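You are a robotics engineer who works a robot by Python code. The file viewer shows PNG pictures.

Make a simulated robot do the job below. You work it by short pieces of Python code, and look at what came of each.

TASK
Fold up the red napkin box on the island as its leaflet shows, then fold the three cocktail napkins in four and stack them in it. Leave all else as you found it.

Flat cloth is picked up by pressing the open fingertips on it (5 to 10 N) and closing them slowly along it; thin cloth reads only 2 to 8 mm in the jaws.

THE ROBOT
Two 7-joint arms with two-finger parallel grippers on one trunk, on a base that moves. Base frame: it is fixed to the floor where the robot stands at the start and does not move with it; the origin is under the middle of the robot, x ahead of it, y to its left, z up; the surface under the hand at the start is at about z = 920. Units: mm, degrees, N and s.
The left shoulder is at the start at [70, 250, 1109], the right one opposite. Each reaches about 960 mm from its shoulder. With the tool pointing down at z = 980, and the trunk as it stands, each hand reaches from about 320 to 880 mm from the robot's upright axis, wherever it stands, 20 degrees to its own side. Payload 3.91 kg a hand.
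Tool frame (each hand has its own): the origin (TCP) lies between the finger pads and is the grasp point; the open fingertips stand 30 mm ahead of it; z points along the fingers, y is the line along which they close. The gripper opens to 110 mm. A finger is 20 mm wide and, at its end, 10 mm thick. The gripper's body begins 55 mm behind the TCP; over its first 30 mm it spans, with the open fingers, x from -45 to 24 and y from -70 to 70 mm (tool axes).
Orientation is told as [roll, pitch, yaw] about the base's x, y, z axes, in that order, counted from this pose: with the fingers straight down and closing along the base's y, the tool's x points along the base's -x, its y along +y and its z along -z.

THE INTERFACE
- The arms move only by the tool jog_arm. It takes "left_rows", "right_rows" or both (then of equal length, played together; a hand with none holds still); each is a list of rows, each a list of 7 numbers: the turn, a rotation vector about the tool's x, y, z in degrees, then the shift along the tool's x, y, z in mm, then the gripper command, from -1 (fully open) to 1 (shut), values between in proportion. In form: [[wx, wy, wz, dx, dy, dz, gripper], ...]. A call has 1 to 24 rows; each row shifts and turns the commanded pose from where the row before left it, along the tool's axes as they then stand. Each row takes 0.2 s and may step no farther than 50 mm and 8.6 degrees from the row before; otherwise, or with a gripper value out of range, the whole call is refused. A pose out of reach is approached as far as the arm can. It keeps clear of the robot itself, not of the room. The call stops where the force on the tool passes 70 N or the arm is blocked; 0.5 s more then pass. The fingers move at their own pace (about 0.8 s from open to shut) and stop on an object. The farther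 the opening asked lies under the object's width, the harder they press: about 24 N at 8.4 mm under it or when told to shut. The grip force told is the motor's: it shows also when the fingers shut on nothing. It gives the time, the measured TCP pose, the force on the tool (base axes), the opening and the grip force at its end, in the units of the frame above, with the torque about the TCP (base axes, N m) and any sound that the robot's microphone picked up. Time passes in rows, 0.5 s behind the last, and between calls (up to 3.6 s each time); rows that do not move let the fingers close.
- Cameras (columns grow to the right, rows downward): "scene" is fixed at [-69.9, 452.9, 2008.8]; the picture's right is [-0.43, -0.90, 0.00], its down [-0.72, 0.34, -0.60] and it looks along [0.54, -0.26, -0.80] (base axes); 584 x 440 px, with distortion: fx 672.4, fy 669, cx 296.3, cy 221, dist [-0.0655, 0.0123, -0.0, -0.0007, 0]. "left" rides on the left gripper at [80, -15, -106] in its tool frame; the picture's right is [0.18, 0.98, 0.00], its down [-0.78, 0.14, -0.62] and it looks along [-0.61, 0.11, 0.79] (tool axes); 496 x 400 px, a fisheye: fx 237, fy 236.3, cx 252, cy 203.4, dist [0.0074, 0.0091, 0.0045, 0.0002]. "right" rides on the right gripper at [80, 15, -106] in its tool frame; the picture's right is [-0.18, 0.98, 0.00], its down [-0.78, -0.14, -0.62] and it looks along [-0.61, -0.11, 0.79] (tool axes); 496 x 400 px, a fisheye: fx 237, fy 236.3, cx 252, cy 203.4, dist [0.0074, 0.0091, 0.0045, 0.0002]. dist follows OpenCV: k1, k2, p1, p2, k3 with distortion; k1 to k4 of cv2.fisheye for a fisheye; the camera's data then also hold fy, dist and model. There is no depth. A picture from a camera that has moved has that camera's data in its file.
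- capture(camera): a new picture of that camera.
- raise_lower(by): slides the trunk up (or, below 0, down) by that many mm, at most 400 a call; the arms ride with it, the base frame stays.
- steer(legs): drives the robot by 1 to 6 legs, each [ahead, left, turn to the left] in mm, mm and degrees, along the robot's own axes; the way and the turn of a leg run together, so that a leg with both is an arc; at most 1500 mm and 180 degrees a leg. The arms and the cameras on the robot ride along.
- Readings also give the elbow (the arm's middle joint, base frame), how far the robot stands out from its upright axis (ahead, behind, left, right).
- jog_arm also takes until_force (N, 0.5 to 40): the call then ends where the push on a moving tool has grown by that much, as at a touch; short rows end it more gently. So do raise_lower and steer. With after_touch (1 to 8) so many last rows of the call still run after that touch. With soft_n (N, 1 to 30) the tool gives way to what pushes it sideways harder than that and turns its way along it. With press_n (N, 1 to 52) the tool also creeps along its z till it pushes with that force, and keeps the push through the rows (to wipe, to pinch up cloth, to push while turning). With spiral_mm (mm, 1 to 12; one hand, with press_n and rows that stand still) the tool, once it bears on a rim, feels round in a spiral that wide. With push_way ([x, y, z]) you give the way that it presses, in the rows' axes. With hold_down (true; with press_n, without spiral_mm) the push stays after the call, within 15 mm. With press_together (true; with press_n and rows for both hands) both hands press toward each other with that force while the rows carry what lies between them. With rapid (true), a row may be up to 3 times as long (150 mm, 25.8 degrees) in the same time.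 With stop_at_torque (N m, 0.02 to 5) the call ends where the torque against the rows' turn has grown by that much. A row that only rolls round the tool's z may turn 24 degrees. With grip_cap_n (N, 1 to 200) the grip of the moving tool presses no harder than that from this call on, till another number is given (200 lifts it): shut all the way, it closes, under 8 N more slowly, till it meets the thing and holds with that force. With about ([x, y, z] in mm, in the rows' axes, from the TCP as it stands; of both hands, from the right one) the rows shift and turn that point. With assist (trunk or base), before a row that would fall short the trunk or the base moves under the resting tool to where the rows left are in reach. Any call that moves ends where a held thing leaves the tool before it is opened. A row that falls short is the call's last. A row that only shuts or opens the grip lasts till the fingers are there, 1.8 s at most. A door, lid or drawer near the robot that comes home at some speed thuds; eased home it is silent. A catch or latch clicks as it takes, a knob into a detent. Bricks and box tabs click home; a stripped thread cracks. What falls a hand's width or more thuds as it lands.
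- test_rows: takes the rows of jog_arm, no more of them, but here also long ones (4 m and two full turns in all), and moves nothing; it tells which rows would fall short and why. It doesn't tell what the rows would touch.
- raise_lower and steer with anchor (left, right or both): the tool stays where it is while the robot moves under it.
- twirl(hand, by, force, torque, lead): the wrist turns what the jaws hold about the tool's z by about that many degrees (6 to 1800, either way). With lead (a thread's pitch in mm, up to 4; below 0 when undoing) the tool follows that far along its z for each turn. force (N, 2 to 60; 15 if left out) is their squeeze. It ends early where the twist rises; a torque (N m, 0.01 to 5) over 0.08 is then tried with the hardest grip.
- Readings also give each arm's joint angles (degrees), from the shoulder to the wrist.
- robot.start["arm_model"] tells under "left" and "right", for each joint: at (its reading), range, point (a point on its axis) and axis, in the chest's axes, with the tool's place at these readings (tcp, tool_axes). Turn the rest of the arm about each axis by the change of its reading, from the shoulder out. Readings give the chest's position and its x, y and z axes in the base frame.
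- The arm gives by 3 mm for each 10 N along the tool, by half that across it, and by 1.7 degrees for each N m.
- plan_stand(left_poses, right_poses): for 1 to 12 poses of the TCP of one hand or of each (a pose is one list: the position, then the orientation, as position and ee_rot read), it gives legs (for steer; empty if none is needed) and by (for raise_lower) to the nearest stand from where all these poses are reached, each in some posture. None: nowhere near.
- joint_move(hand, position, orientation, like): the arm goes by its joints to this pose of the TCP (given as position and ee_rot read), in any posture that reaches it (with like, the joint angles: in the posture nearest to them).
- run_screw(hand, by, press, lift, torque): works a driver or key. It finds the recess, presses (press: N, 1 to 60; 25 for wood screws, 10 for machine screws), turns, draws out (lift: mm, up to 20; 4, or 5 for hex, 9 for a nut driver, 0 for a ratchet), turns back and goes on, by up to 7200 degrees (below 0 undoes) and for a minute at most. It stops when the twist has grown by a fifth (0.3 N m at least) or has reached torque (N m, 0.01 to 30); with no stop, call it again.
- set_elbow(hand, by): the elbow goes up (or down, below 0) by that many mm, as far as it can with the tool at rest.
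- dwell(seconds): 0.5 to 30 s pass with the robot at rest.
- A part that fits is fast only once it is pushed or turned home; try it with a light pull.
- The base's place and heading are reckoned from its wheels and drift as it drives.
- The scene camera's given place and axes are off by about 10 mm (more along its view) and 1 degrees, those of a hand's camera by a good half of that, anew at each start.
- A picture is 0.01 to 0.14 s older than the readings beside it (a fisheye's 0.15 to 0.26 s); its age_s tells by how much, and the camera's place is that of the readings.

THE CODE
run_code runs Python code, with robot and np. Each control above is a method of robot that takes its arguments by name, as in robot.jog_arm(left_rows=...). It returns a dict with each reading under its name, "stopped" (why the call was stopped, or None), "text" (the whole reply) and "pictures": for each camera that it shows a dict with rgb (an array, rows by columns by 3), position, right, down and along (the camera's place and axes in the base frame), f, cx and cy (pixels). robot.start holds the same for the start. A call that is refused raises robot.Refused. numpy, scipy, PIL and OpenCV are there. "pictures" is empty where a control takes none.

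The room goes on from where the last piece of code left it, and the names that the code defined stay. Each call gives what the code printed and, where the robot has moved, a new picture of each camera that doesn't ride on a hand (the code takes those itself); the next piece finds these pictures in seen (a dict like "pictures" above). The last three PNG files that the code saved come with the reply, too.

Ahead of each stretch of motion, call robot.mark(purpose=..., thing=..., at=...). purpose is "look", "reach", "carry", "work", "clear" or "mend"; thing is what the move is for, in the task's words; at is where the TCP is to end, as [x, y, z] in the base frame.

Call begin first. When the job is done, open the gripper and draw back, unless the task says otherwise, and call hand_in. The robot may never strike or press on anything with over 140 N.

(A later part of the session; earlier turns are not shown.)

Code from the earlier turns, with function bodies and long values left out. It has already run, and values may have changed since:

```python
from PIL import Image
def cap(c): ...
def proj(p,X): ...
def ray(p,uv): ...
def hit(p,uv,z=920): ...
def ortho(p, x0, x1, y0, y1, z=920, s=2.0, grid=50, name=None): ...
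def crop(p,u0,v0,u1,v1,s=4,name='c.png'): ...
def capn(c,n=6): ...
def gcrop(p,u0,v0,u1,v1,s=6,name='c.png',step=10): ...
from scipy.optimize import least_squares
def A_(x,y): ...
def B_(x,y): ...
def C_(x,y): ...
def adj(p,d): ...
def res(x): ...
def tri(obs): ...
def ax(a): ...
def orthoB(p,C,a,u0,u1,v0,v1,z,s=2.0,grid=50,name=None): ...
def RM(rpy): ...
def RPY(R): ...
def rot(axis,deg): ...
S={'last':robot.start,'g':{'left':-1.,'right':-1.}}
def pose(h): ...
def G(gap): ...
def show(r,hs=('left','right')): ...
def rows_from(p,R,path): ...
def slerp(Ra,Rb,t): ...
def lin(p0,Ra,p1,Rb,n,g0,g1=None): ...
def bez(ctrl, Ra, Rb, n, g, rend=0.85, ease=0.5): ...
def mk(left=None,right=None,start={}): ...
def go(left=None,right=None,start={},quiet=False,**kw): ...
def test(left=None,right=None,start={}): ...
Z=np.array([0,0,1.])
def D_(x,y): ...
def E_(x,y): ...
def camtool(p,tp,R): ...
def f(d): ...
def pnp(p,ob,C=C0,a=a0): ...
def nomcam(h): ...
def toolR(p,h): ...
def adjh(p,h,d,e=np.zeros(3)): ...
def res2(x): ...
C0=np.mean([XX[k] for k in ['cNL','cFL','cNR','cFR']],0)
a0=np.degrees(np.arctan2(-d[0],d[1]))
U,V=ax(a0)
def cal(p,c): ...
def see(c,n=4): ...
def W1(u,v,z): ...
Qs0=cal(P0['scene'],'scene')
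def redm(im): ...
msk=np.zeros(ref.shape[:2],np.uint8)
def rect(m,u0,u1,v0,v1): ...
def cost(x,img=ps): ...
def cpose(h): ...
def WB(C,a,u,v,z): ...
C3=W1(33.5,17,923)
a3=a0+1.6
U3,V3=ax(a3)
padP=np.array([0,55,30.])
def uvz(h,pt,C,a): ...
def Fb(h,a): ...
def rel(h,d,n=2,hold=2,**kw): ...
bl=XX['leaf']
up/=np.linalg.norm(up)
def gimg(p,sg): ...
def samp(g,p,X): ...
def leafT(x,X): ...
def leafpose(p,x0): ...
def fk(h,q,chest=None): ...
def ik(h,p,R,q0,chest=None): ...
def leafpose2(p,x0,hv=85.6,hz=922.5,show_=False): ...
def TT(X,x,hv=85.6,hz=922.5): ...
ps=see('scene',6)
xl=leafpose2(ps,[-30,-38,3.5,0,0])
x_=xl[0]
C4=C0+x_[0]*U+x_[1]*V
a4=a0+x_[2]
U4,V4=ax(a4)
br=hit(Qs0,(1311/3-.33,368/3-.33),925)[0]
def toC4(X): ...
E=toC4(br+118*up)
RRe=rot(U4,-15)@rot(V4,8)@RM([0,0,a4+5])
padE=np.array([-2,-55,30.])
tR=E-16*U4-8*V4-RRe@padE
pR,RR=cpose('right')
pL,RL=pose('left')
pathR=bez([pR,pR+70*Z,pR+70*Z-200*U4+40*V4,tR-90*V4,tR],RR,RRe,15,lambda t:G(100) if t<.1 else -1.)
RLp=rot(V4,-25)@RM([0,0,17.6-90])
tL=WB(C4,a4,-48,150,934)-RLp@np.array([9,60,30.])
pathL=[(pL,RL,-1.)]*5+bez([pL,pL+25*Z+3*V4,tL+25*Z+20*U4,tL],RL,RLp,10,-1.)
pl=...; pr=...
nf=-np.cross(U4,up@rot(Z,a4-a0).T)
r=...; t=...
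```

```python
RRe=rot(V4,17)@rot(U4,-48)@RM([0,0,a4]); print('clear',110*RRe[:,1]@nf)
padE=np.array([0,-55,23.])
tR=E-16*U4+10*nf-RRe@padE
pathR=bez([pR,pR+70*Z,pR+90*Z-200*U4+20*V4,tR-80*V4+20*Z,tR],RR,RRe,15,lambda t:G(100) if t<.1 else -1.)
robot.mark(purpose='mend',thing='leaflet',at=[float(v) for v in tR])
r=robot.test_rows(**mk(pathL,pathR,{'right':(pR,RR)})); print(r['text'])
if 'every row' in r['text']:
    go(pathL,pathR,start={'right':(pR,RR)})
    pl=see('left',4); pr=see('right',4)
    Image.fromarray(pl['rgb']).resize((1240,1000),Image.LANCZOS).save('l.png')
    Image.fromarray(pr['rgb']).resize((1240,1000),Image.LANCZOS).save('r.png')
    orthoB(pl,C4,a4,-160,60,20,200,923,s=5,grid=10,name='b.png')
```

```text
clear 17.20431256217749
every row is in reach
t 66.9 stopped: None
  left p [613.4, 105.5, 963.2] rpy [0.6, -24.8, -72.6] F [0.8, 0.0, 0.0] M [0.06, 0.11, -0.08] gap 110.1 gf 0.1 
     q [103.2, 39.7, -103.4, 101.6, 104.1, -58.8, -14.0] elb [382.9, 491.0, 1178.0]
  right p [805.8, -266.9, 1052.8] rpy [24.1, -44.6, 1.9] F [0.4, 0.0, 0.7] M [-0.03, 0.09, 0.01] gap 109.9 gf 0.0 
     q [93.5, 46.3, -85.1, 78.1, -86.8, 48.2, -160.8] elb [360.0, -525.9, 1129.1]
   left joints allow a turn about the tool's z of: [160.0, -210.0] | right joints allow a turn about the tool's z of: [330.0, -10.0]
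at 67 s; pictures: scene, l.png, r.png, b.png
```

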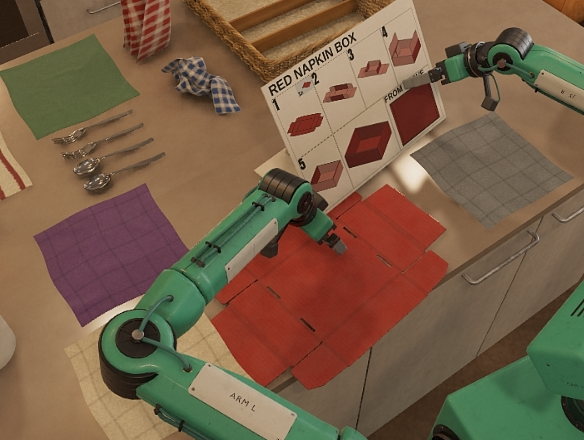

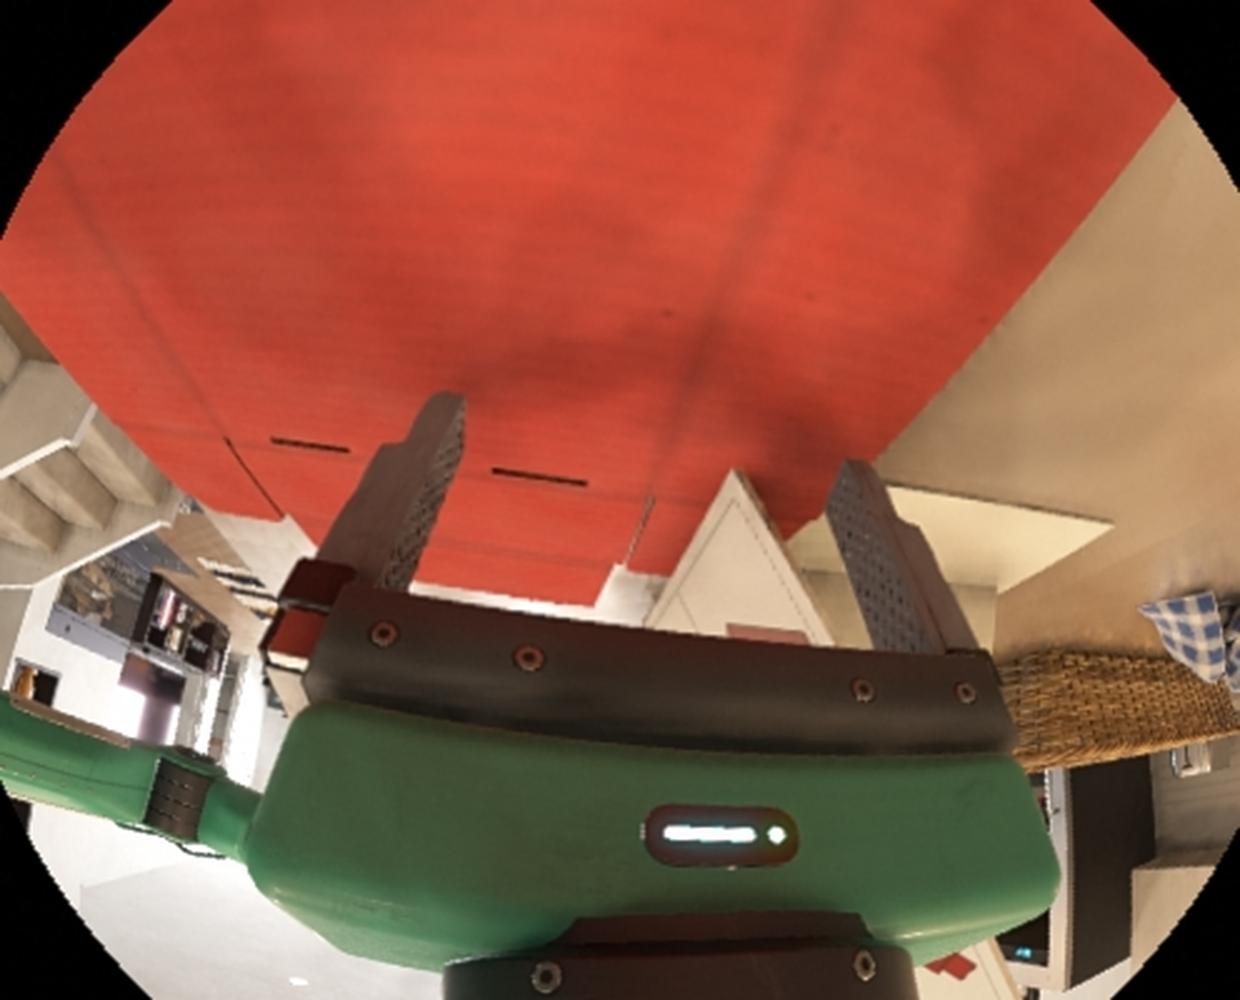

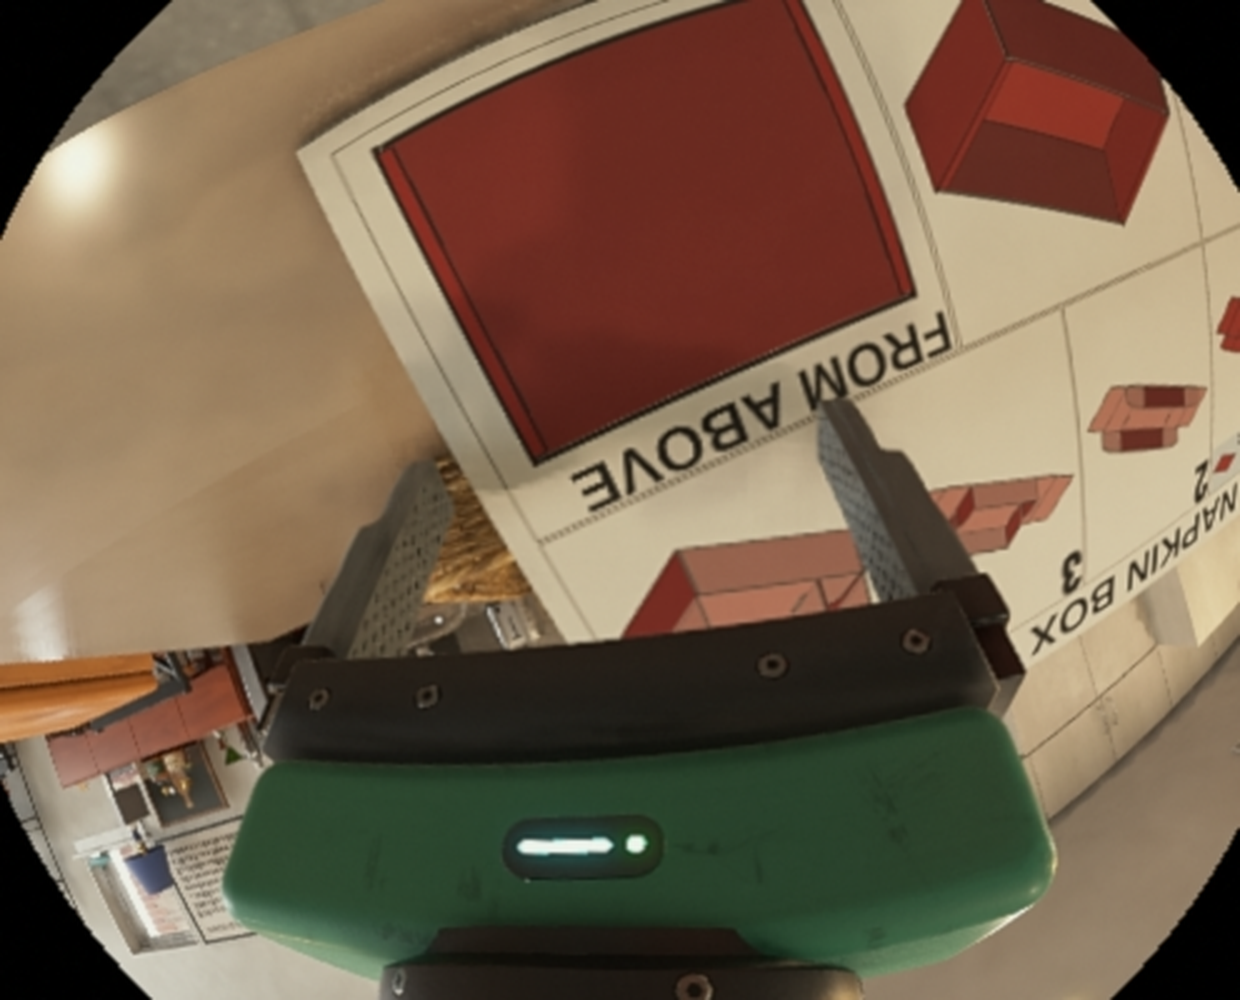

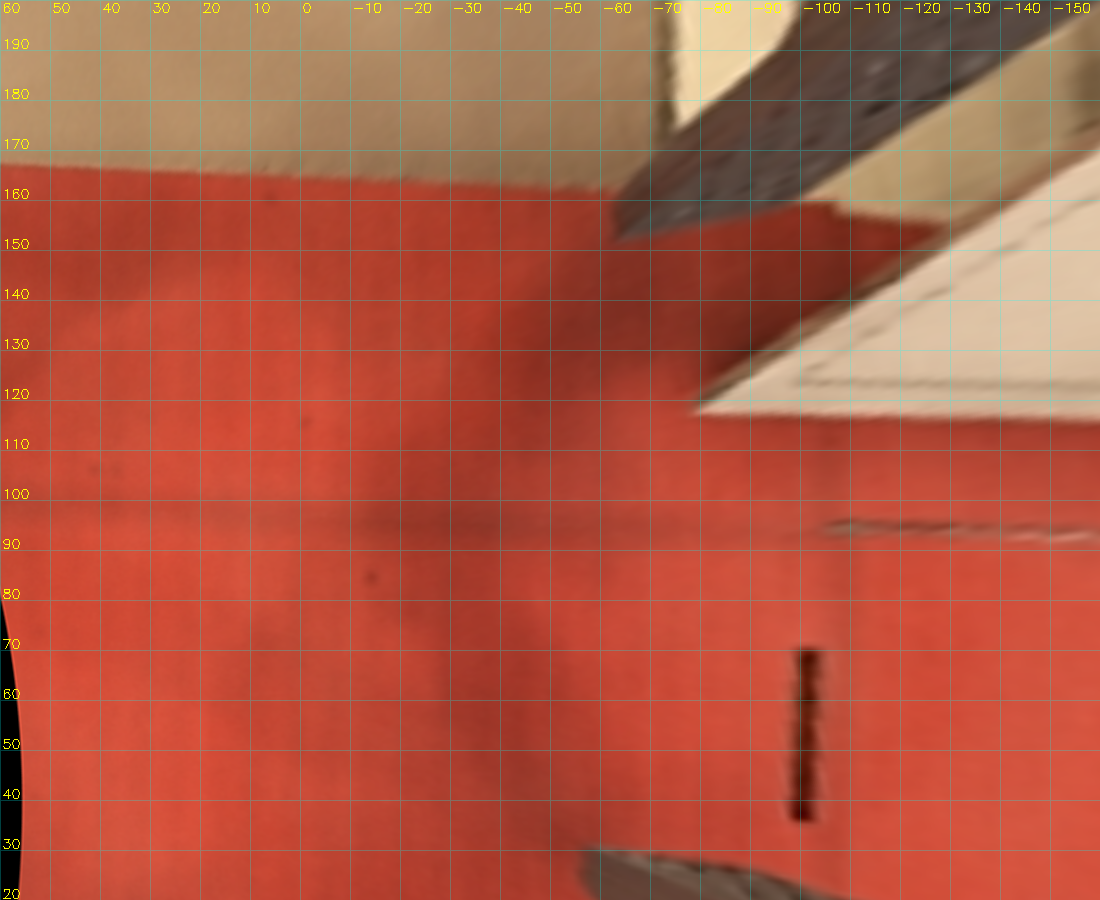

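```python
p,R=pose('left')
robot.mark(purpose='mend',thing='red napkin box (hold the far wall down)',at=[float(v) for v in p-12*Z])
go(left=lin(p,R,p-8*Z-4*U4,R,2,-1.)+lin(p-8*Z-4*U4,R,p-40*Z-4*U4,R,12,-1.),until_force=40)
ps=see('scene',6); pr=see('right',4); pl=see('left',3)
xl=leafpose2(ps,[-30,-38,3.5,0,0]); print(xl)
gcrop(pr,100,40,260,270,6,'r.png'); gcrop(ps,385,40,470,160,10,'a.png')
```

```text
t 69.8 stopped: stopped in row 12 (left hand): the force on the tool changed by as much as was asked; the commanded pose now lies on the row's line, as far along as the tool got
  left p [617.1, 102.0, 953.8] rpy [0.5, -25.3, -72.4] F [3.1, 0.4, 5.0] M [0.03, 0.2, -0.02] gap 109.4 gf 0.0 
     q [101.4, 39.4, -102.4, 101.0, 103.0, -58.4, -13.9] elb [386.1, 488.9, 1169.0]
  right p [806.3, -267.1, 1053.0] rpy [24.1, -44.6, 1.9] F [0.1, 0.4, 0.5] M [-0.05, 0.06, -0.05] gap 109.9 gf 0.1 
     q [93.5, 46.3, -85.0, 78.0, -86.8, 48.3, -160.8] elb [359.9, -525.0, 1129.0]
   left joints allow a turn about the tool's z of: [160.0, -210.0] | stopped in row 12 (left hand): the force on the tool changed by as much as was asked; the commanded pose now lies on the row's line, as far along as the tool got
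(array([-35.37, -36.76,   3.89,  -0.17,   0.05]), np.float64(0.09184744104856227))
at 70 s; pictures: scene, r.png, a.png
```

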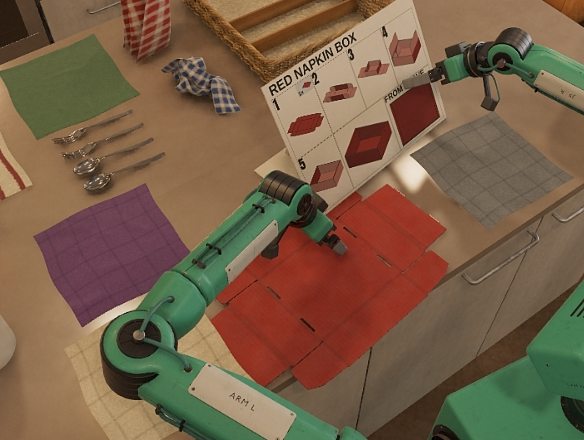

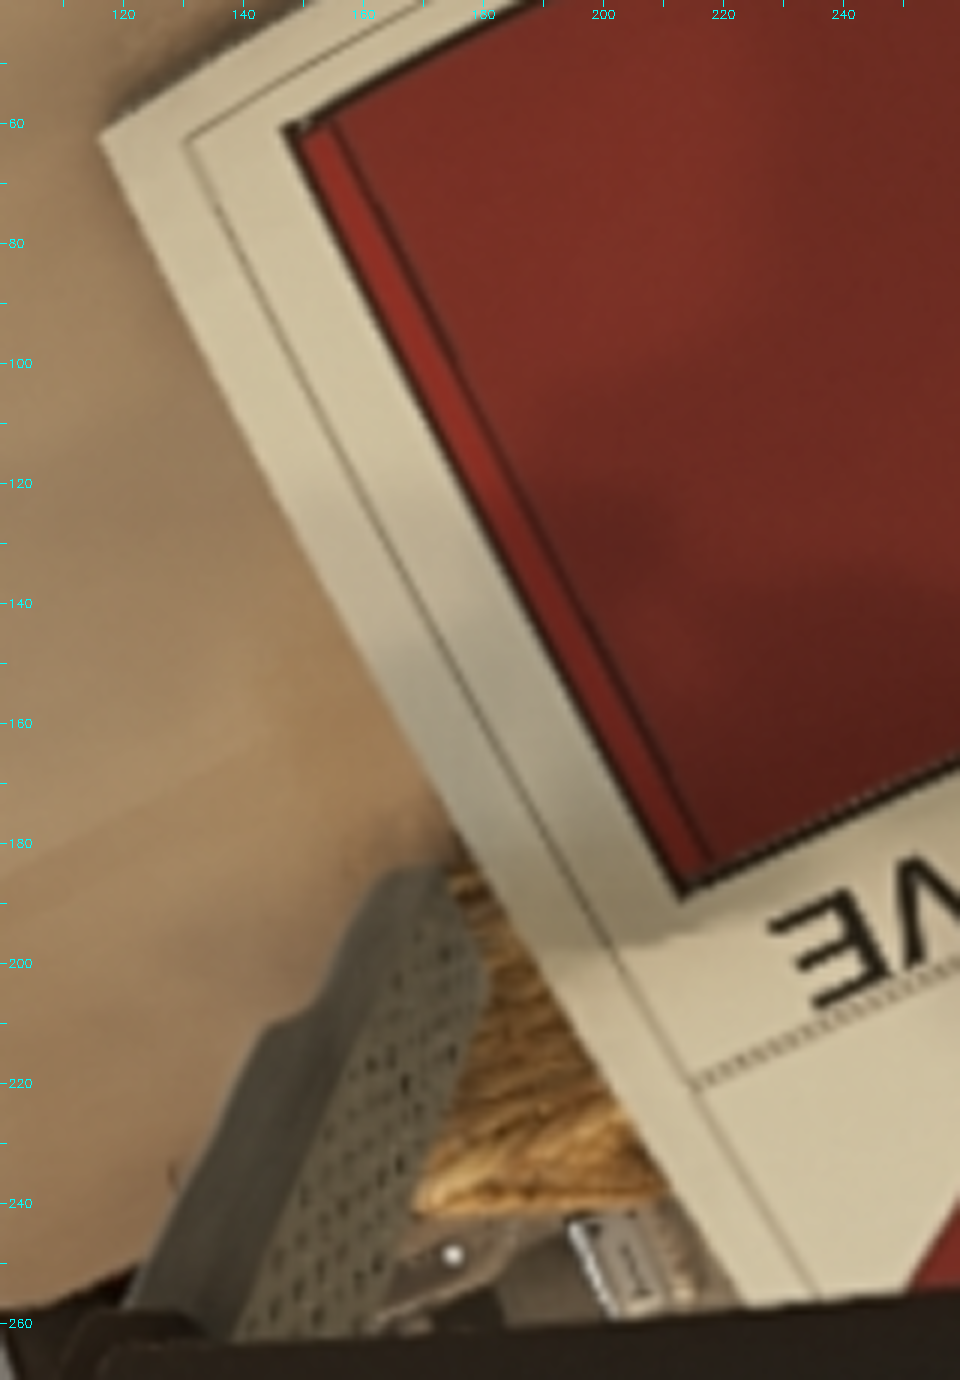

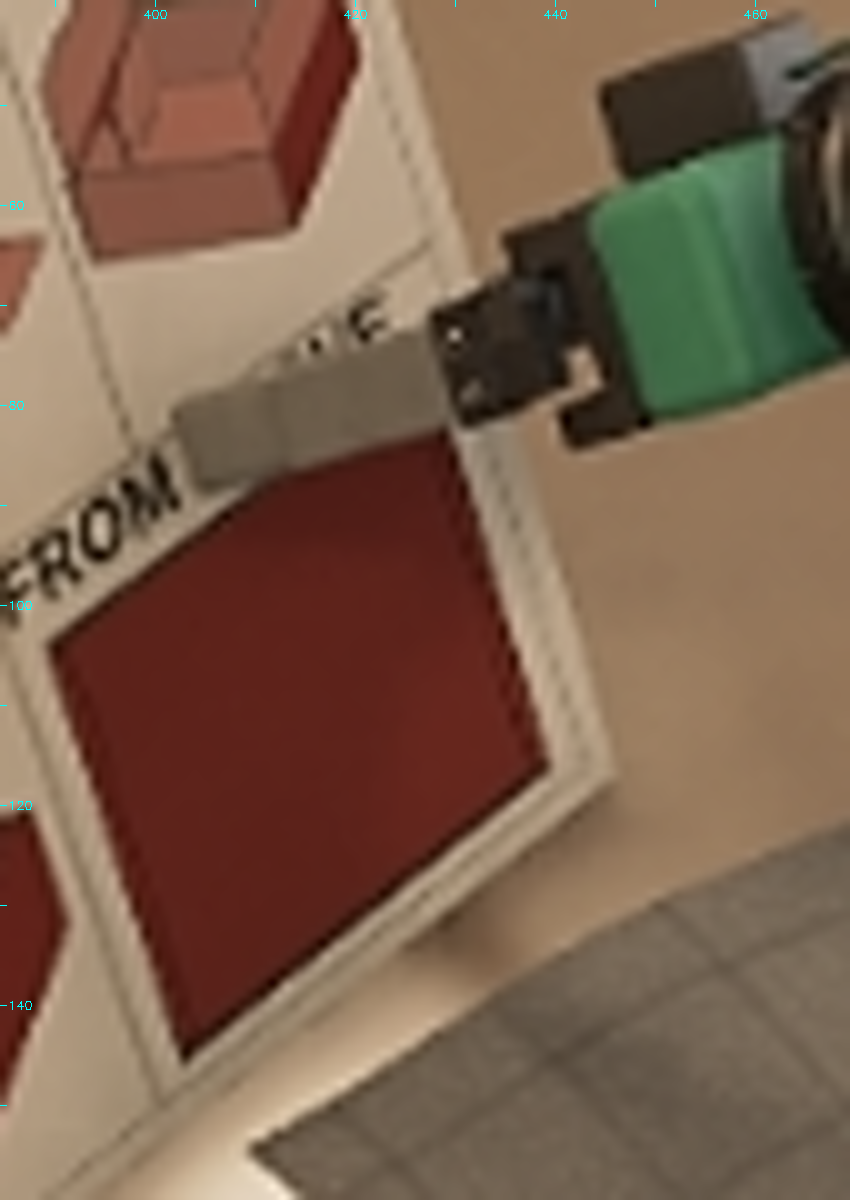

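```python
msk[:]=0; rect(msk,-265,-30,-165,20); rect(msk,-30,200,-165,-60)
s=least_squares(lambda x:cost(x,ps),[-30,-35,2.5],jac=lambda x:np.stack([(cost(x+d,ps)-cost(x-d,ps))/(2*d.sum()) for d in np.diag([.5,.5,.15])],1)); print('blank',s.x,'leaflet',xl[0])
def F_(x,y): return (100+x/6-.5,40+y/6-.5)
def S_(x,y): return (385+x/10-.5,40+y/10-.5)
p,R=pose('right')
ob=[(F_(98,136),S_(619,776)),(F_(281,126),S_(551,768)),(F_(693,1088),S_(432,243))]
TP=[tri([(pr,a_),(ps,b_)]) for a_,b_ in ob]
for t_ in TP: print(t_,(t_-C4)@U4,(t_-C4)@V4,'tool',R.T@(t_-p))
b0=hit(pr,F_(98,136),925)[0]; print('corner on z=925',b0,(b0-C4)@U4,(b0-C4)@V4)
up4=up@rot(Z,a4-a0).T
for nm,pt in (('rightpad tip',[0,-55,30]),('left tip far',[-9,55,30]),('left tip near',[9,55,30])):
    q=p+R@np.array(pt)-b0; print(nm,'u',q@U4,'front',q@nf,'up',q@up4)
print(hit(pr,F_(98,136),925), [(round(float((x-b0)@nf),1)) for x in TP])
```

```text
blank [-30.89 -31.56   1.93] leaflet [-35.37 -36.76   3.89  -0.17   0.05]
[ 787.31 -317.1   923.65] -498.18224666578817 111.96152662784364 tool [105.52 -76.73  50.7 ]
[ 786.04 -295.89  935.32] -477.7700557735767 117.87541364217945 tool [ 97.73 -53.78  51.42]
[ 845.33 -283.85 1046.98] -486.3148607140734 177.7729635146258 tool [-23.16 -29.23  21.19]
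corner on z=925 [ 788.03 -317.12  925.  ] -498.4386512965864 112.63021863036522
rightpad tip u -5.806518862903059 front 2.348242641339119 up 108.00756587901736
left tip far u 97.49271955558088 front 17.277485544627588 up 143.88771426912052
left tip near u 101.38842836230256 front 20.832553879371467 up 126.67768980578715
[[ 788.03 -317.12  925.  ]] [-0.2, 1.1, 10.2]
at 70 s; pictures: none, as the robot has not moved
```

```python
rel('left',-20*Z,6); print('L',pose('left')[0],Fb('left',a4))
p,R=pose('right')
robot.mark(purpose='mend',thing='leaflet',at=[float(v) for v in p+30*Z+15*U4])
go(right=lin(p,R,p-8*nf,R,3,-1.)+lin(p-8*nf,R,p-8*nf+14*U4,R,6,-1.),until_force=4,quiet=True); print(S['last']['stopped'],uvz('right',np.array([0,-55,30.]),C4,a4),Fb('right',a4),S['last']['right_moment'])
pr=see('right',3); gcrop(pr,100,40,260,270,5,'r.png')
```

```text
L [616.4 102.4 952.7] [ 0.48  2.82 42.2 ]
stopped in row 8 (right hand): the force on the tool changed by as much as was asked; the commanded pose now lies on the row's line, as far along as the tool got [-498.76  175.05 1013.23] [-0.23  0.66  0.5 ] [-0.07, 0.09, -0.02]
at 74 s; pictures: scene, r.png
```

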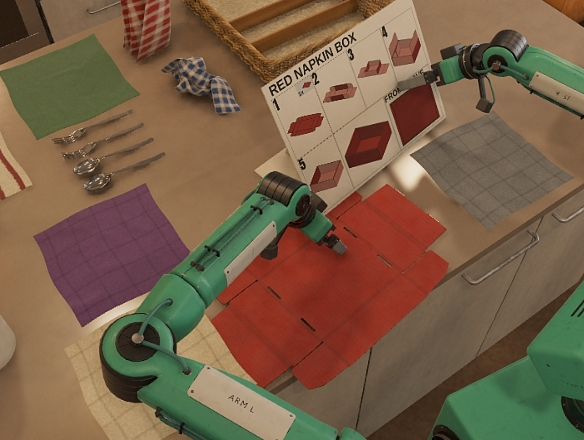

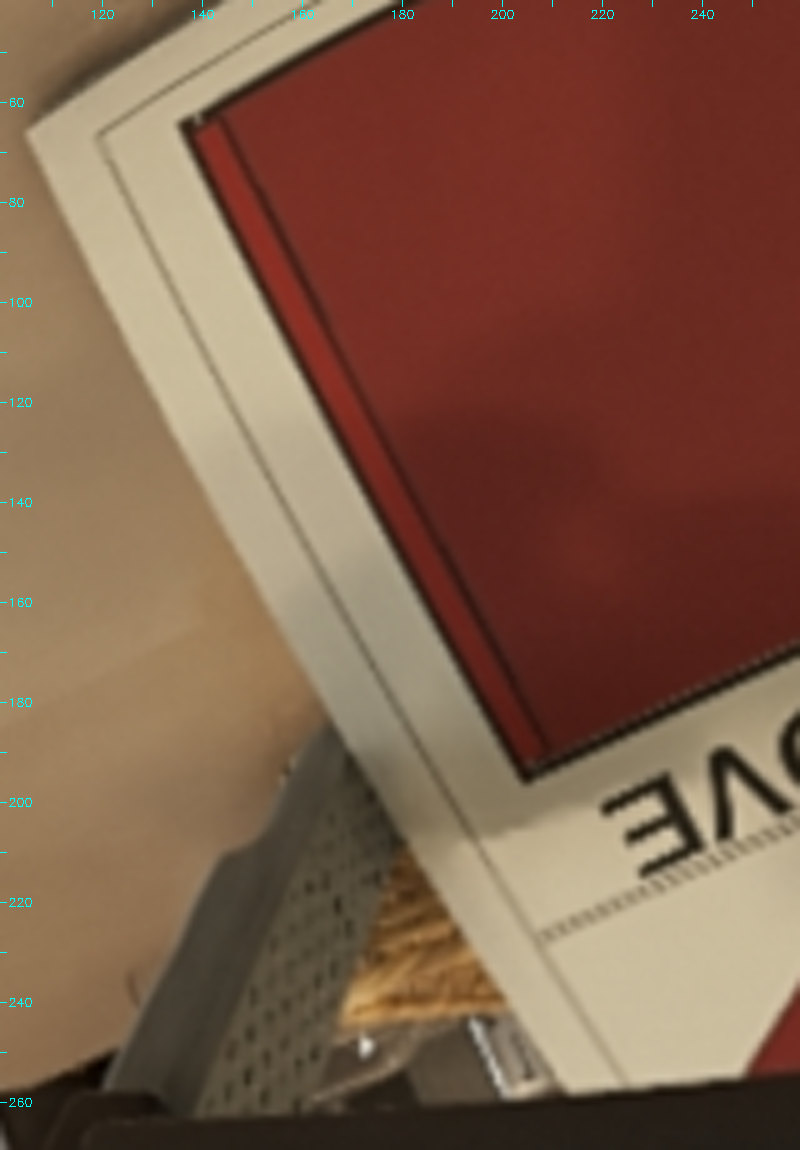

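```python
def st(): print('R',uvz('right',np.array([0,-55,30.]),C4,a4),Fb('right',a4),S['last']['right_moment'],'| L',pose('left')[0],Fb('left',a4),S['last']['stopped'])
rel('right',3.5*U4,2,1); st()
for i in range(5):
    rel('right',2.5*U4+4*Z,2,1); st()
    if np.linalg.norm(Fb('left',a4))>60 or Fb('right',a4)[0]>-2: break
pl2=see('left',4); pr=see('right',3)
Image.fromarray(np.vstack([gcrop(pl,220,150,400,260,7),gcrop(pl2,220,150,400,260,7)])).save('l.png'); gcrop(pr,80,40,260,270,4,'r.png')
```

```text
R [-498.36  173.97 1013.78] [-4.52  1.36  0.9 ] [-0.23, -0.01, -0.02] | L [618.2 103.3 953.3] [1.27 1.51 5.  ] None
R [-495.28  174.59 1017.13] [-5.21  1.22  0.1 ] [-0.21, 0.04, -0.02] | L [617.7 103.8 953.3] [2.58 0.5  4.9 ] None
R [-494.28  174.15 1019.78] [-6.48  1.51 -1.1 ] [-0.2, 0.0, -0.03] | L [617.7 103.6 953.4] [3.5  0.61 5.8 ] None
R [-492.53  174.39 1023.48] [-7.79  1.9  -2.2 ] [-0.2, -0.03, -0.02] | L [617.2 103.8 954.2] [4.43 0.09 7.2 ] None
R [-489.83  173.94 1027.47] [-9.91  2.2  -2.4 ] [-0.25, -0.09, -0.02] | L [617.3 104.  955.2] [ 5.89 -0.45  9.3 ] None
R [-488.56  173.88 1031.32] [-12.23   2.76  -2.3 ] [-0.31, -0.07, 0.0] | L [617.1 104.3 956. ] [ 7.07 -0.77 11.4 ] None
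at 79 s; pictures: scene, c.png, l.png, r.png
```

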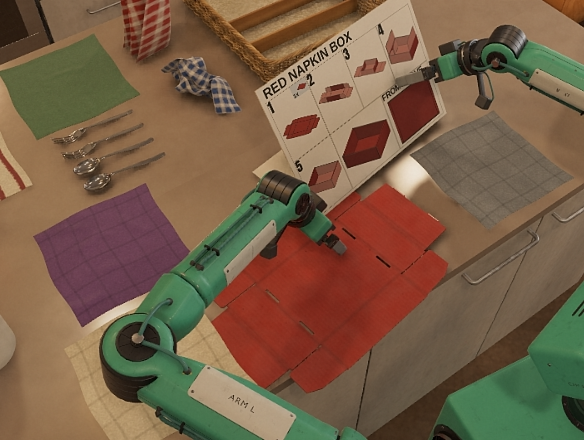

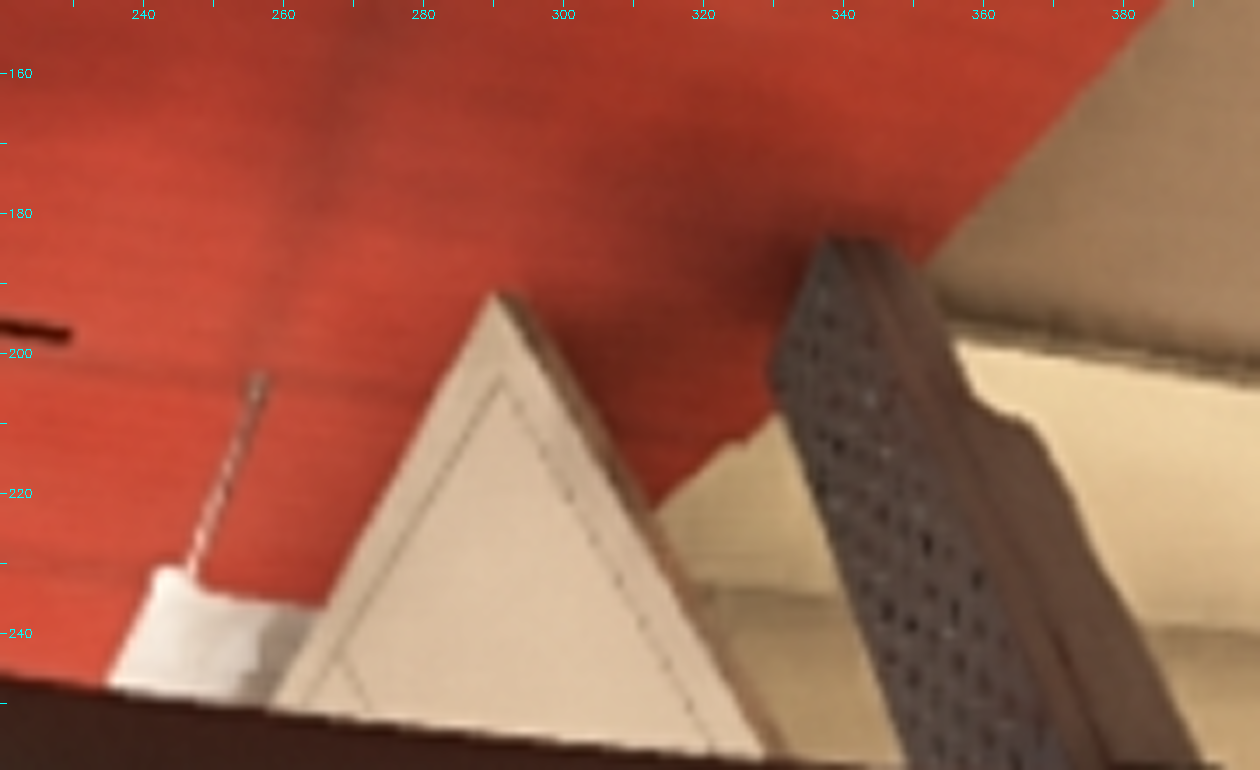

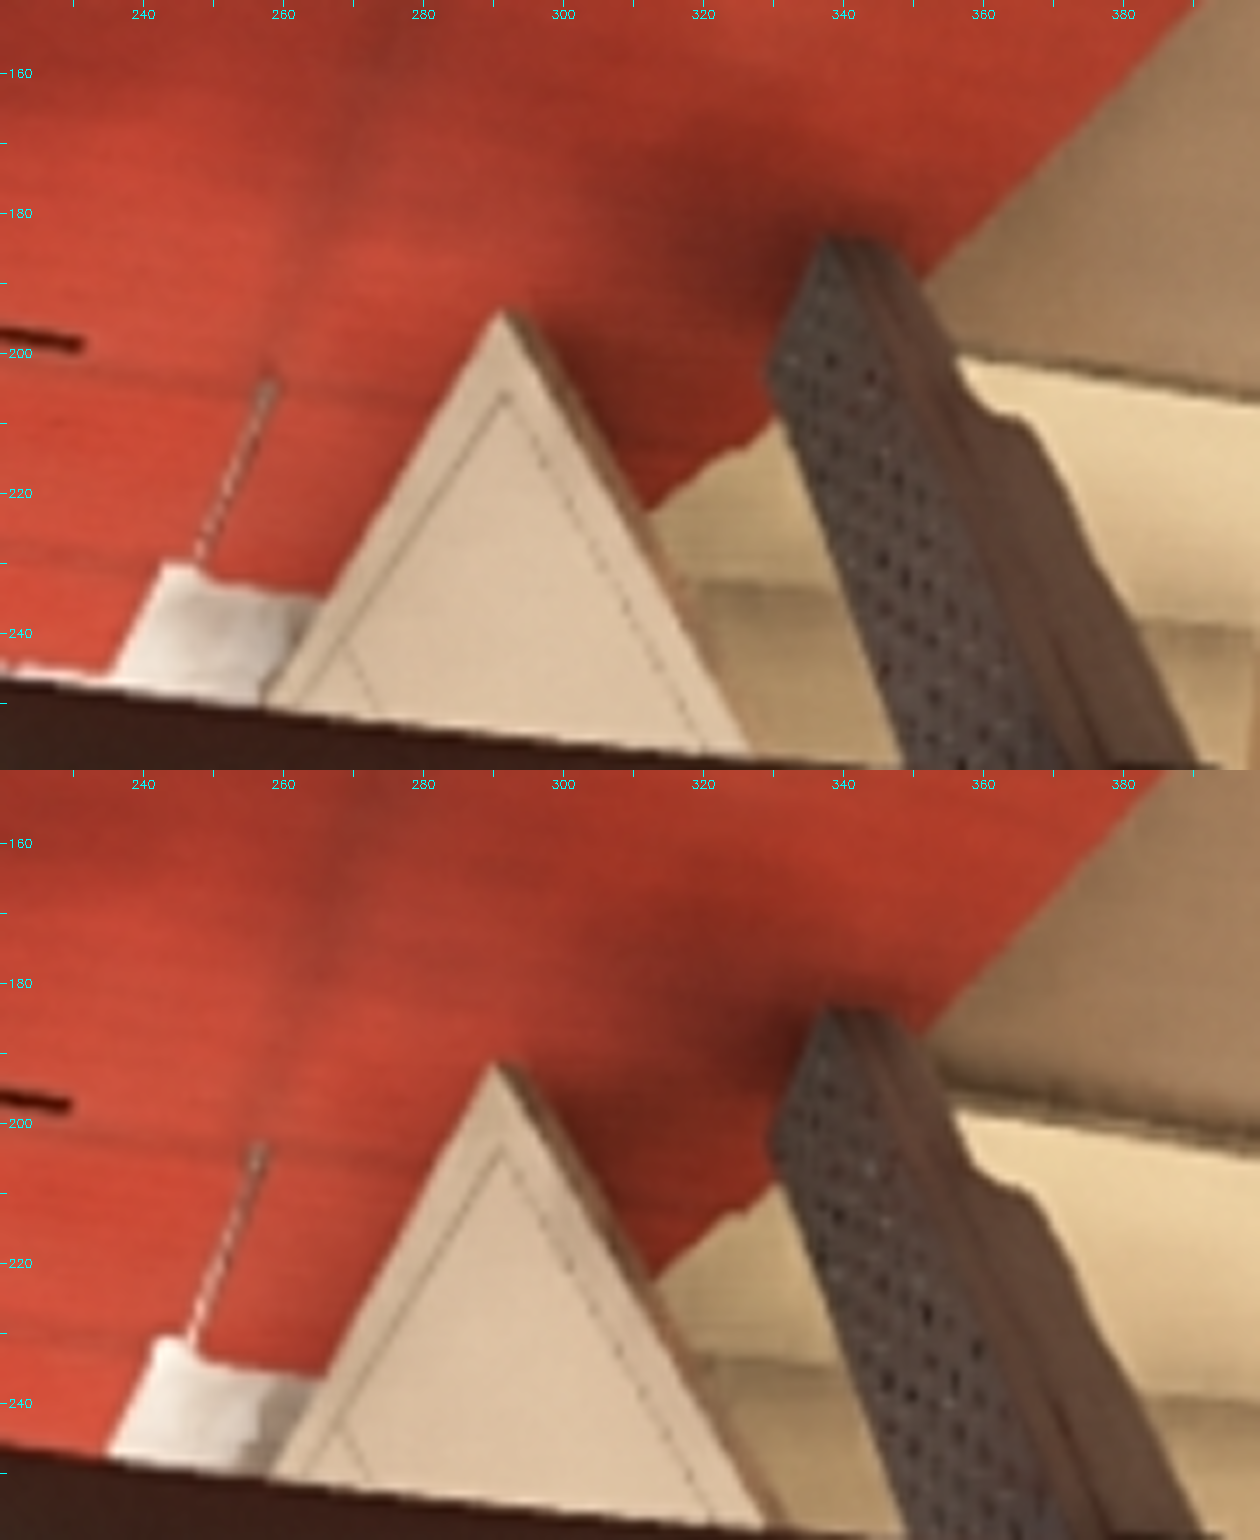

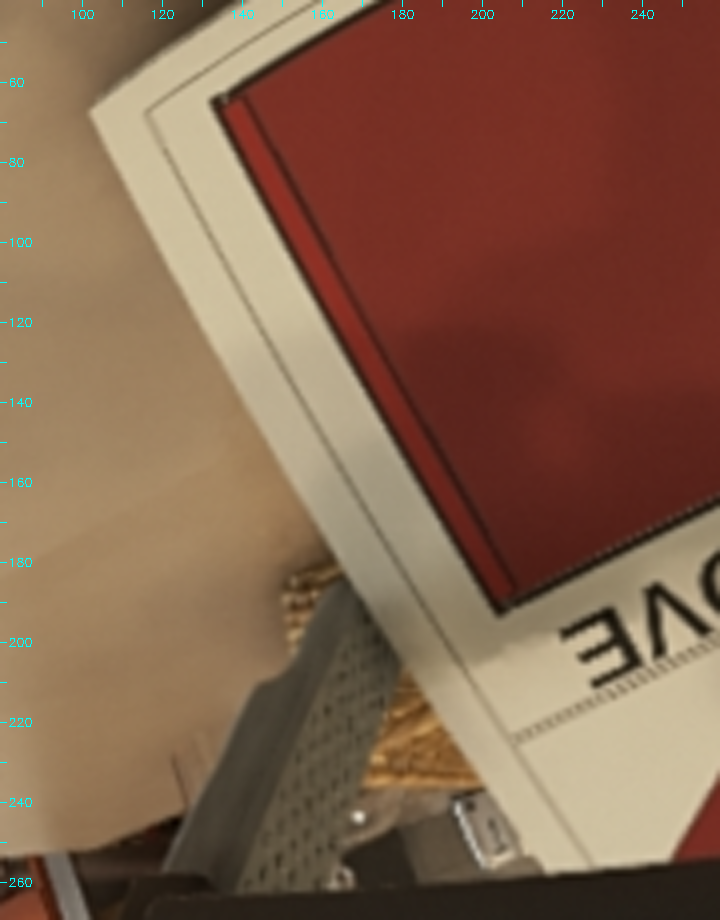

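```python
def rel2(dl,dr,n=2,hold=1,**kw):
    a={}
    for h,d in (('left',dl),('right',dr)):
        p,R=pose(h); g=S['g'][h]; a[h]=lin(p,R,p+d,R,n,g)+[(p+d,R,g)]*hold
    return go(quiet=True,**a,**kw)
for i in range(6):
    rel2(-4.5*Z,1.8*U4+2*Z); st()
    if np.linalg.norm(Fb('left',a4))>56 or Fb('right',a4)[0]>-3: break
pl2=see('left',4); pr=see('right',3); ps=see('scene',4)
gcrop(pr,80,40,260,270,4,'r.png'); Image.fromarray(np.vstack([gcrop(pl,220,150,400,260,7,'l.png'),gcrop(pl2,220,150,400,260,7,'l.png')])).save('l.png')
print(leafpose(ps,[-28,-30,3,3.9,0,-3]))
```

```text
R [-488.19  173.5  1031.81] [-13.81   2.72  -4.5 ] [-0.3, -0.05, -0.04] | L [617.  104.5 955.7] [ 8.33 -0.43 20.7 ] None
R [-487.75  173.19 1033.36] [-16.71   3.39  -6.5 ] [-0.33, -0.11, -0.04] | L [616.9 104.6 955.9] [11.35 -2.65 29.1 ] None
R [-487.36  172.69 1034.86] [-19.09   4.14  -8.5 ] [-0.3, -0.11, -0.03] | L [616.8 104.7 955.8] [12.89 -2.52 39.  ] None
R [-487.23  172.11 1035.26] [-22.05   4.68  -9.8 ] [-0.34, -0.1, -0.02] | L [616.7 104.8 955.7] [14.27 -3.41 46.4 ] None
R [-487.05  171.74 1036.7 ] [-24.94   5.35 -12.  ] [-0.34, -0.12, -0.01] | L [616.5 105.  955.6] [15.38 -3.55 55.8 ] None
(array([-23.22, -32.88,  -0.2 ,   3.84,  -0.26,  -2.89]), np.float64(0.09622807836563378))
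at 82 s; pictures: scene, r.png, l.png
```

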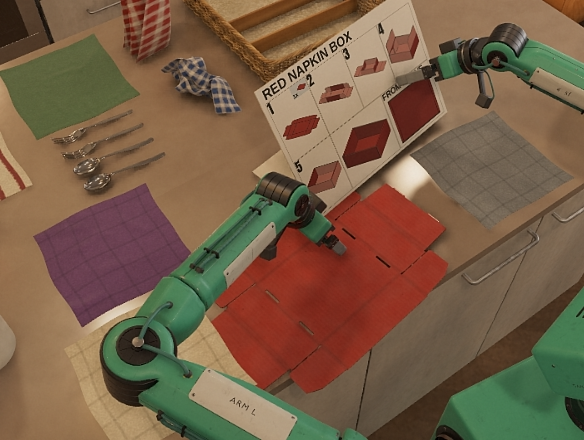

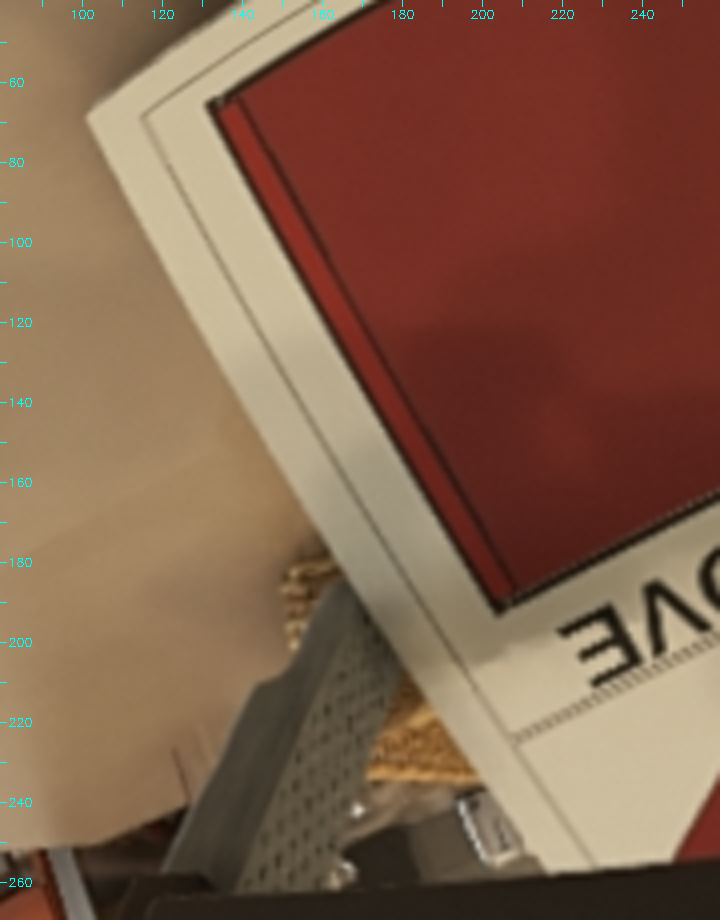

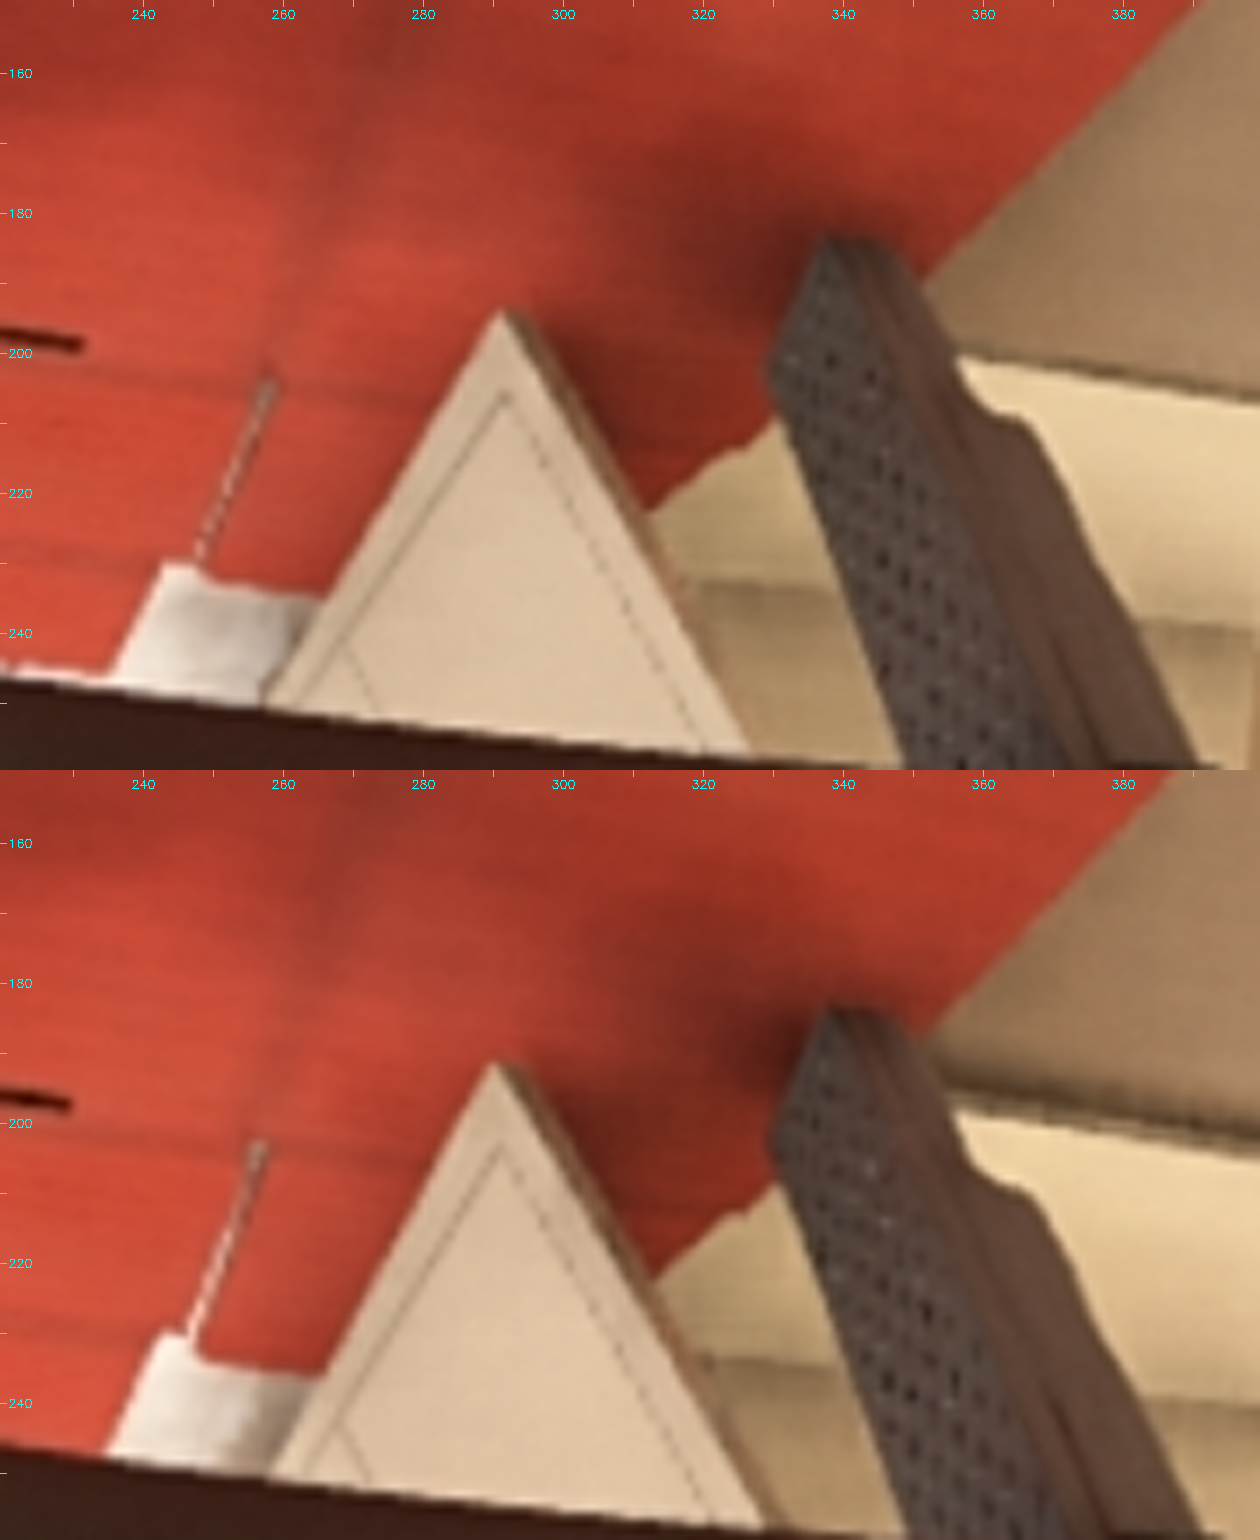

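```python
def relyaw():
    ps=see('scene',5)
    x=leafpose(ps,[-23,-33,0,3.9,0,-2.5])[0]
    s=least_squares(lambda x:cost(x,ps),[-28,-32,2.],jac=lambda x:np.stack([(cost(x+d,ps)-cost(x-d,ps))/(2*d.sum()) for d in np.diag([.5,.5,.15])],1))
    print('leaflet',x,'blank',s.x,'rel yaw',round(x[3]-s.x[2],2)); return ps
relyaw()
robot.mark(purpose='mend',thing='leaflet',at=[float(v) for v in pose('right')[0]+20*V4])
for i in range(4):
    rel('right',4*V4+0.6*U4-1.2*Z,2,1); st()
    if Fb('right',a4)[0]>-6: break
ps=relyaw(); pr=see('right',3); gcrop(pr,80,40,400,270,4,'r.png')
```

```text
leaflet [-23.19 -32.9   -0.17   3.84  -0.26  -2.88] blank [-29.3  -33.3    2.41] rel yaw 1.43
R [-486.39  174.75 1035.68] [-25.25   3.54 -11.5 ] [-0.41, -0.05, -0.11] | L [617.  105.5 955.3] [15.62 -1.55 55.5 ] None
R [-485.76  178.68 1034.87] [-24.69   2.57 -11.7 ] [-0.38, 0.0, -0.12] | L [617.9 106.1 955.1] [15.77  0.41 55.  ] None
R [-485.21  182.63 1033.87] [-24.42   1.5  -11.6 ] [-0.39, -0.03, -0.18] | L [618.5 106.7 955.1] [16.24  2.38 54.3 ] None
R [-484.3   186.26 1033.12] [-24.41   1.18 -10.9 ] [-0.44, 0.04, -0.2] | L [619.  107.2 954.9] [16.69  3.82 54.1 ] None
leaflet [-20.87 -30.03  -0.39   5.11   0.61  -2.63] blank [-29.05 -31.39   3.46] rel yaw 1.65
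at 85 s; pictures: scene, r.png
```

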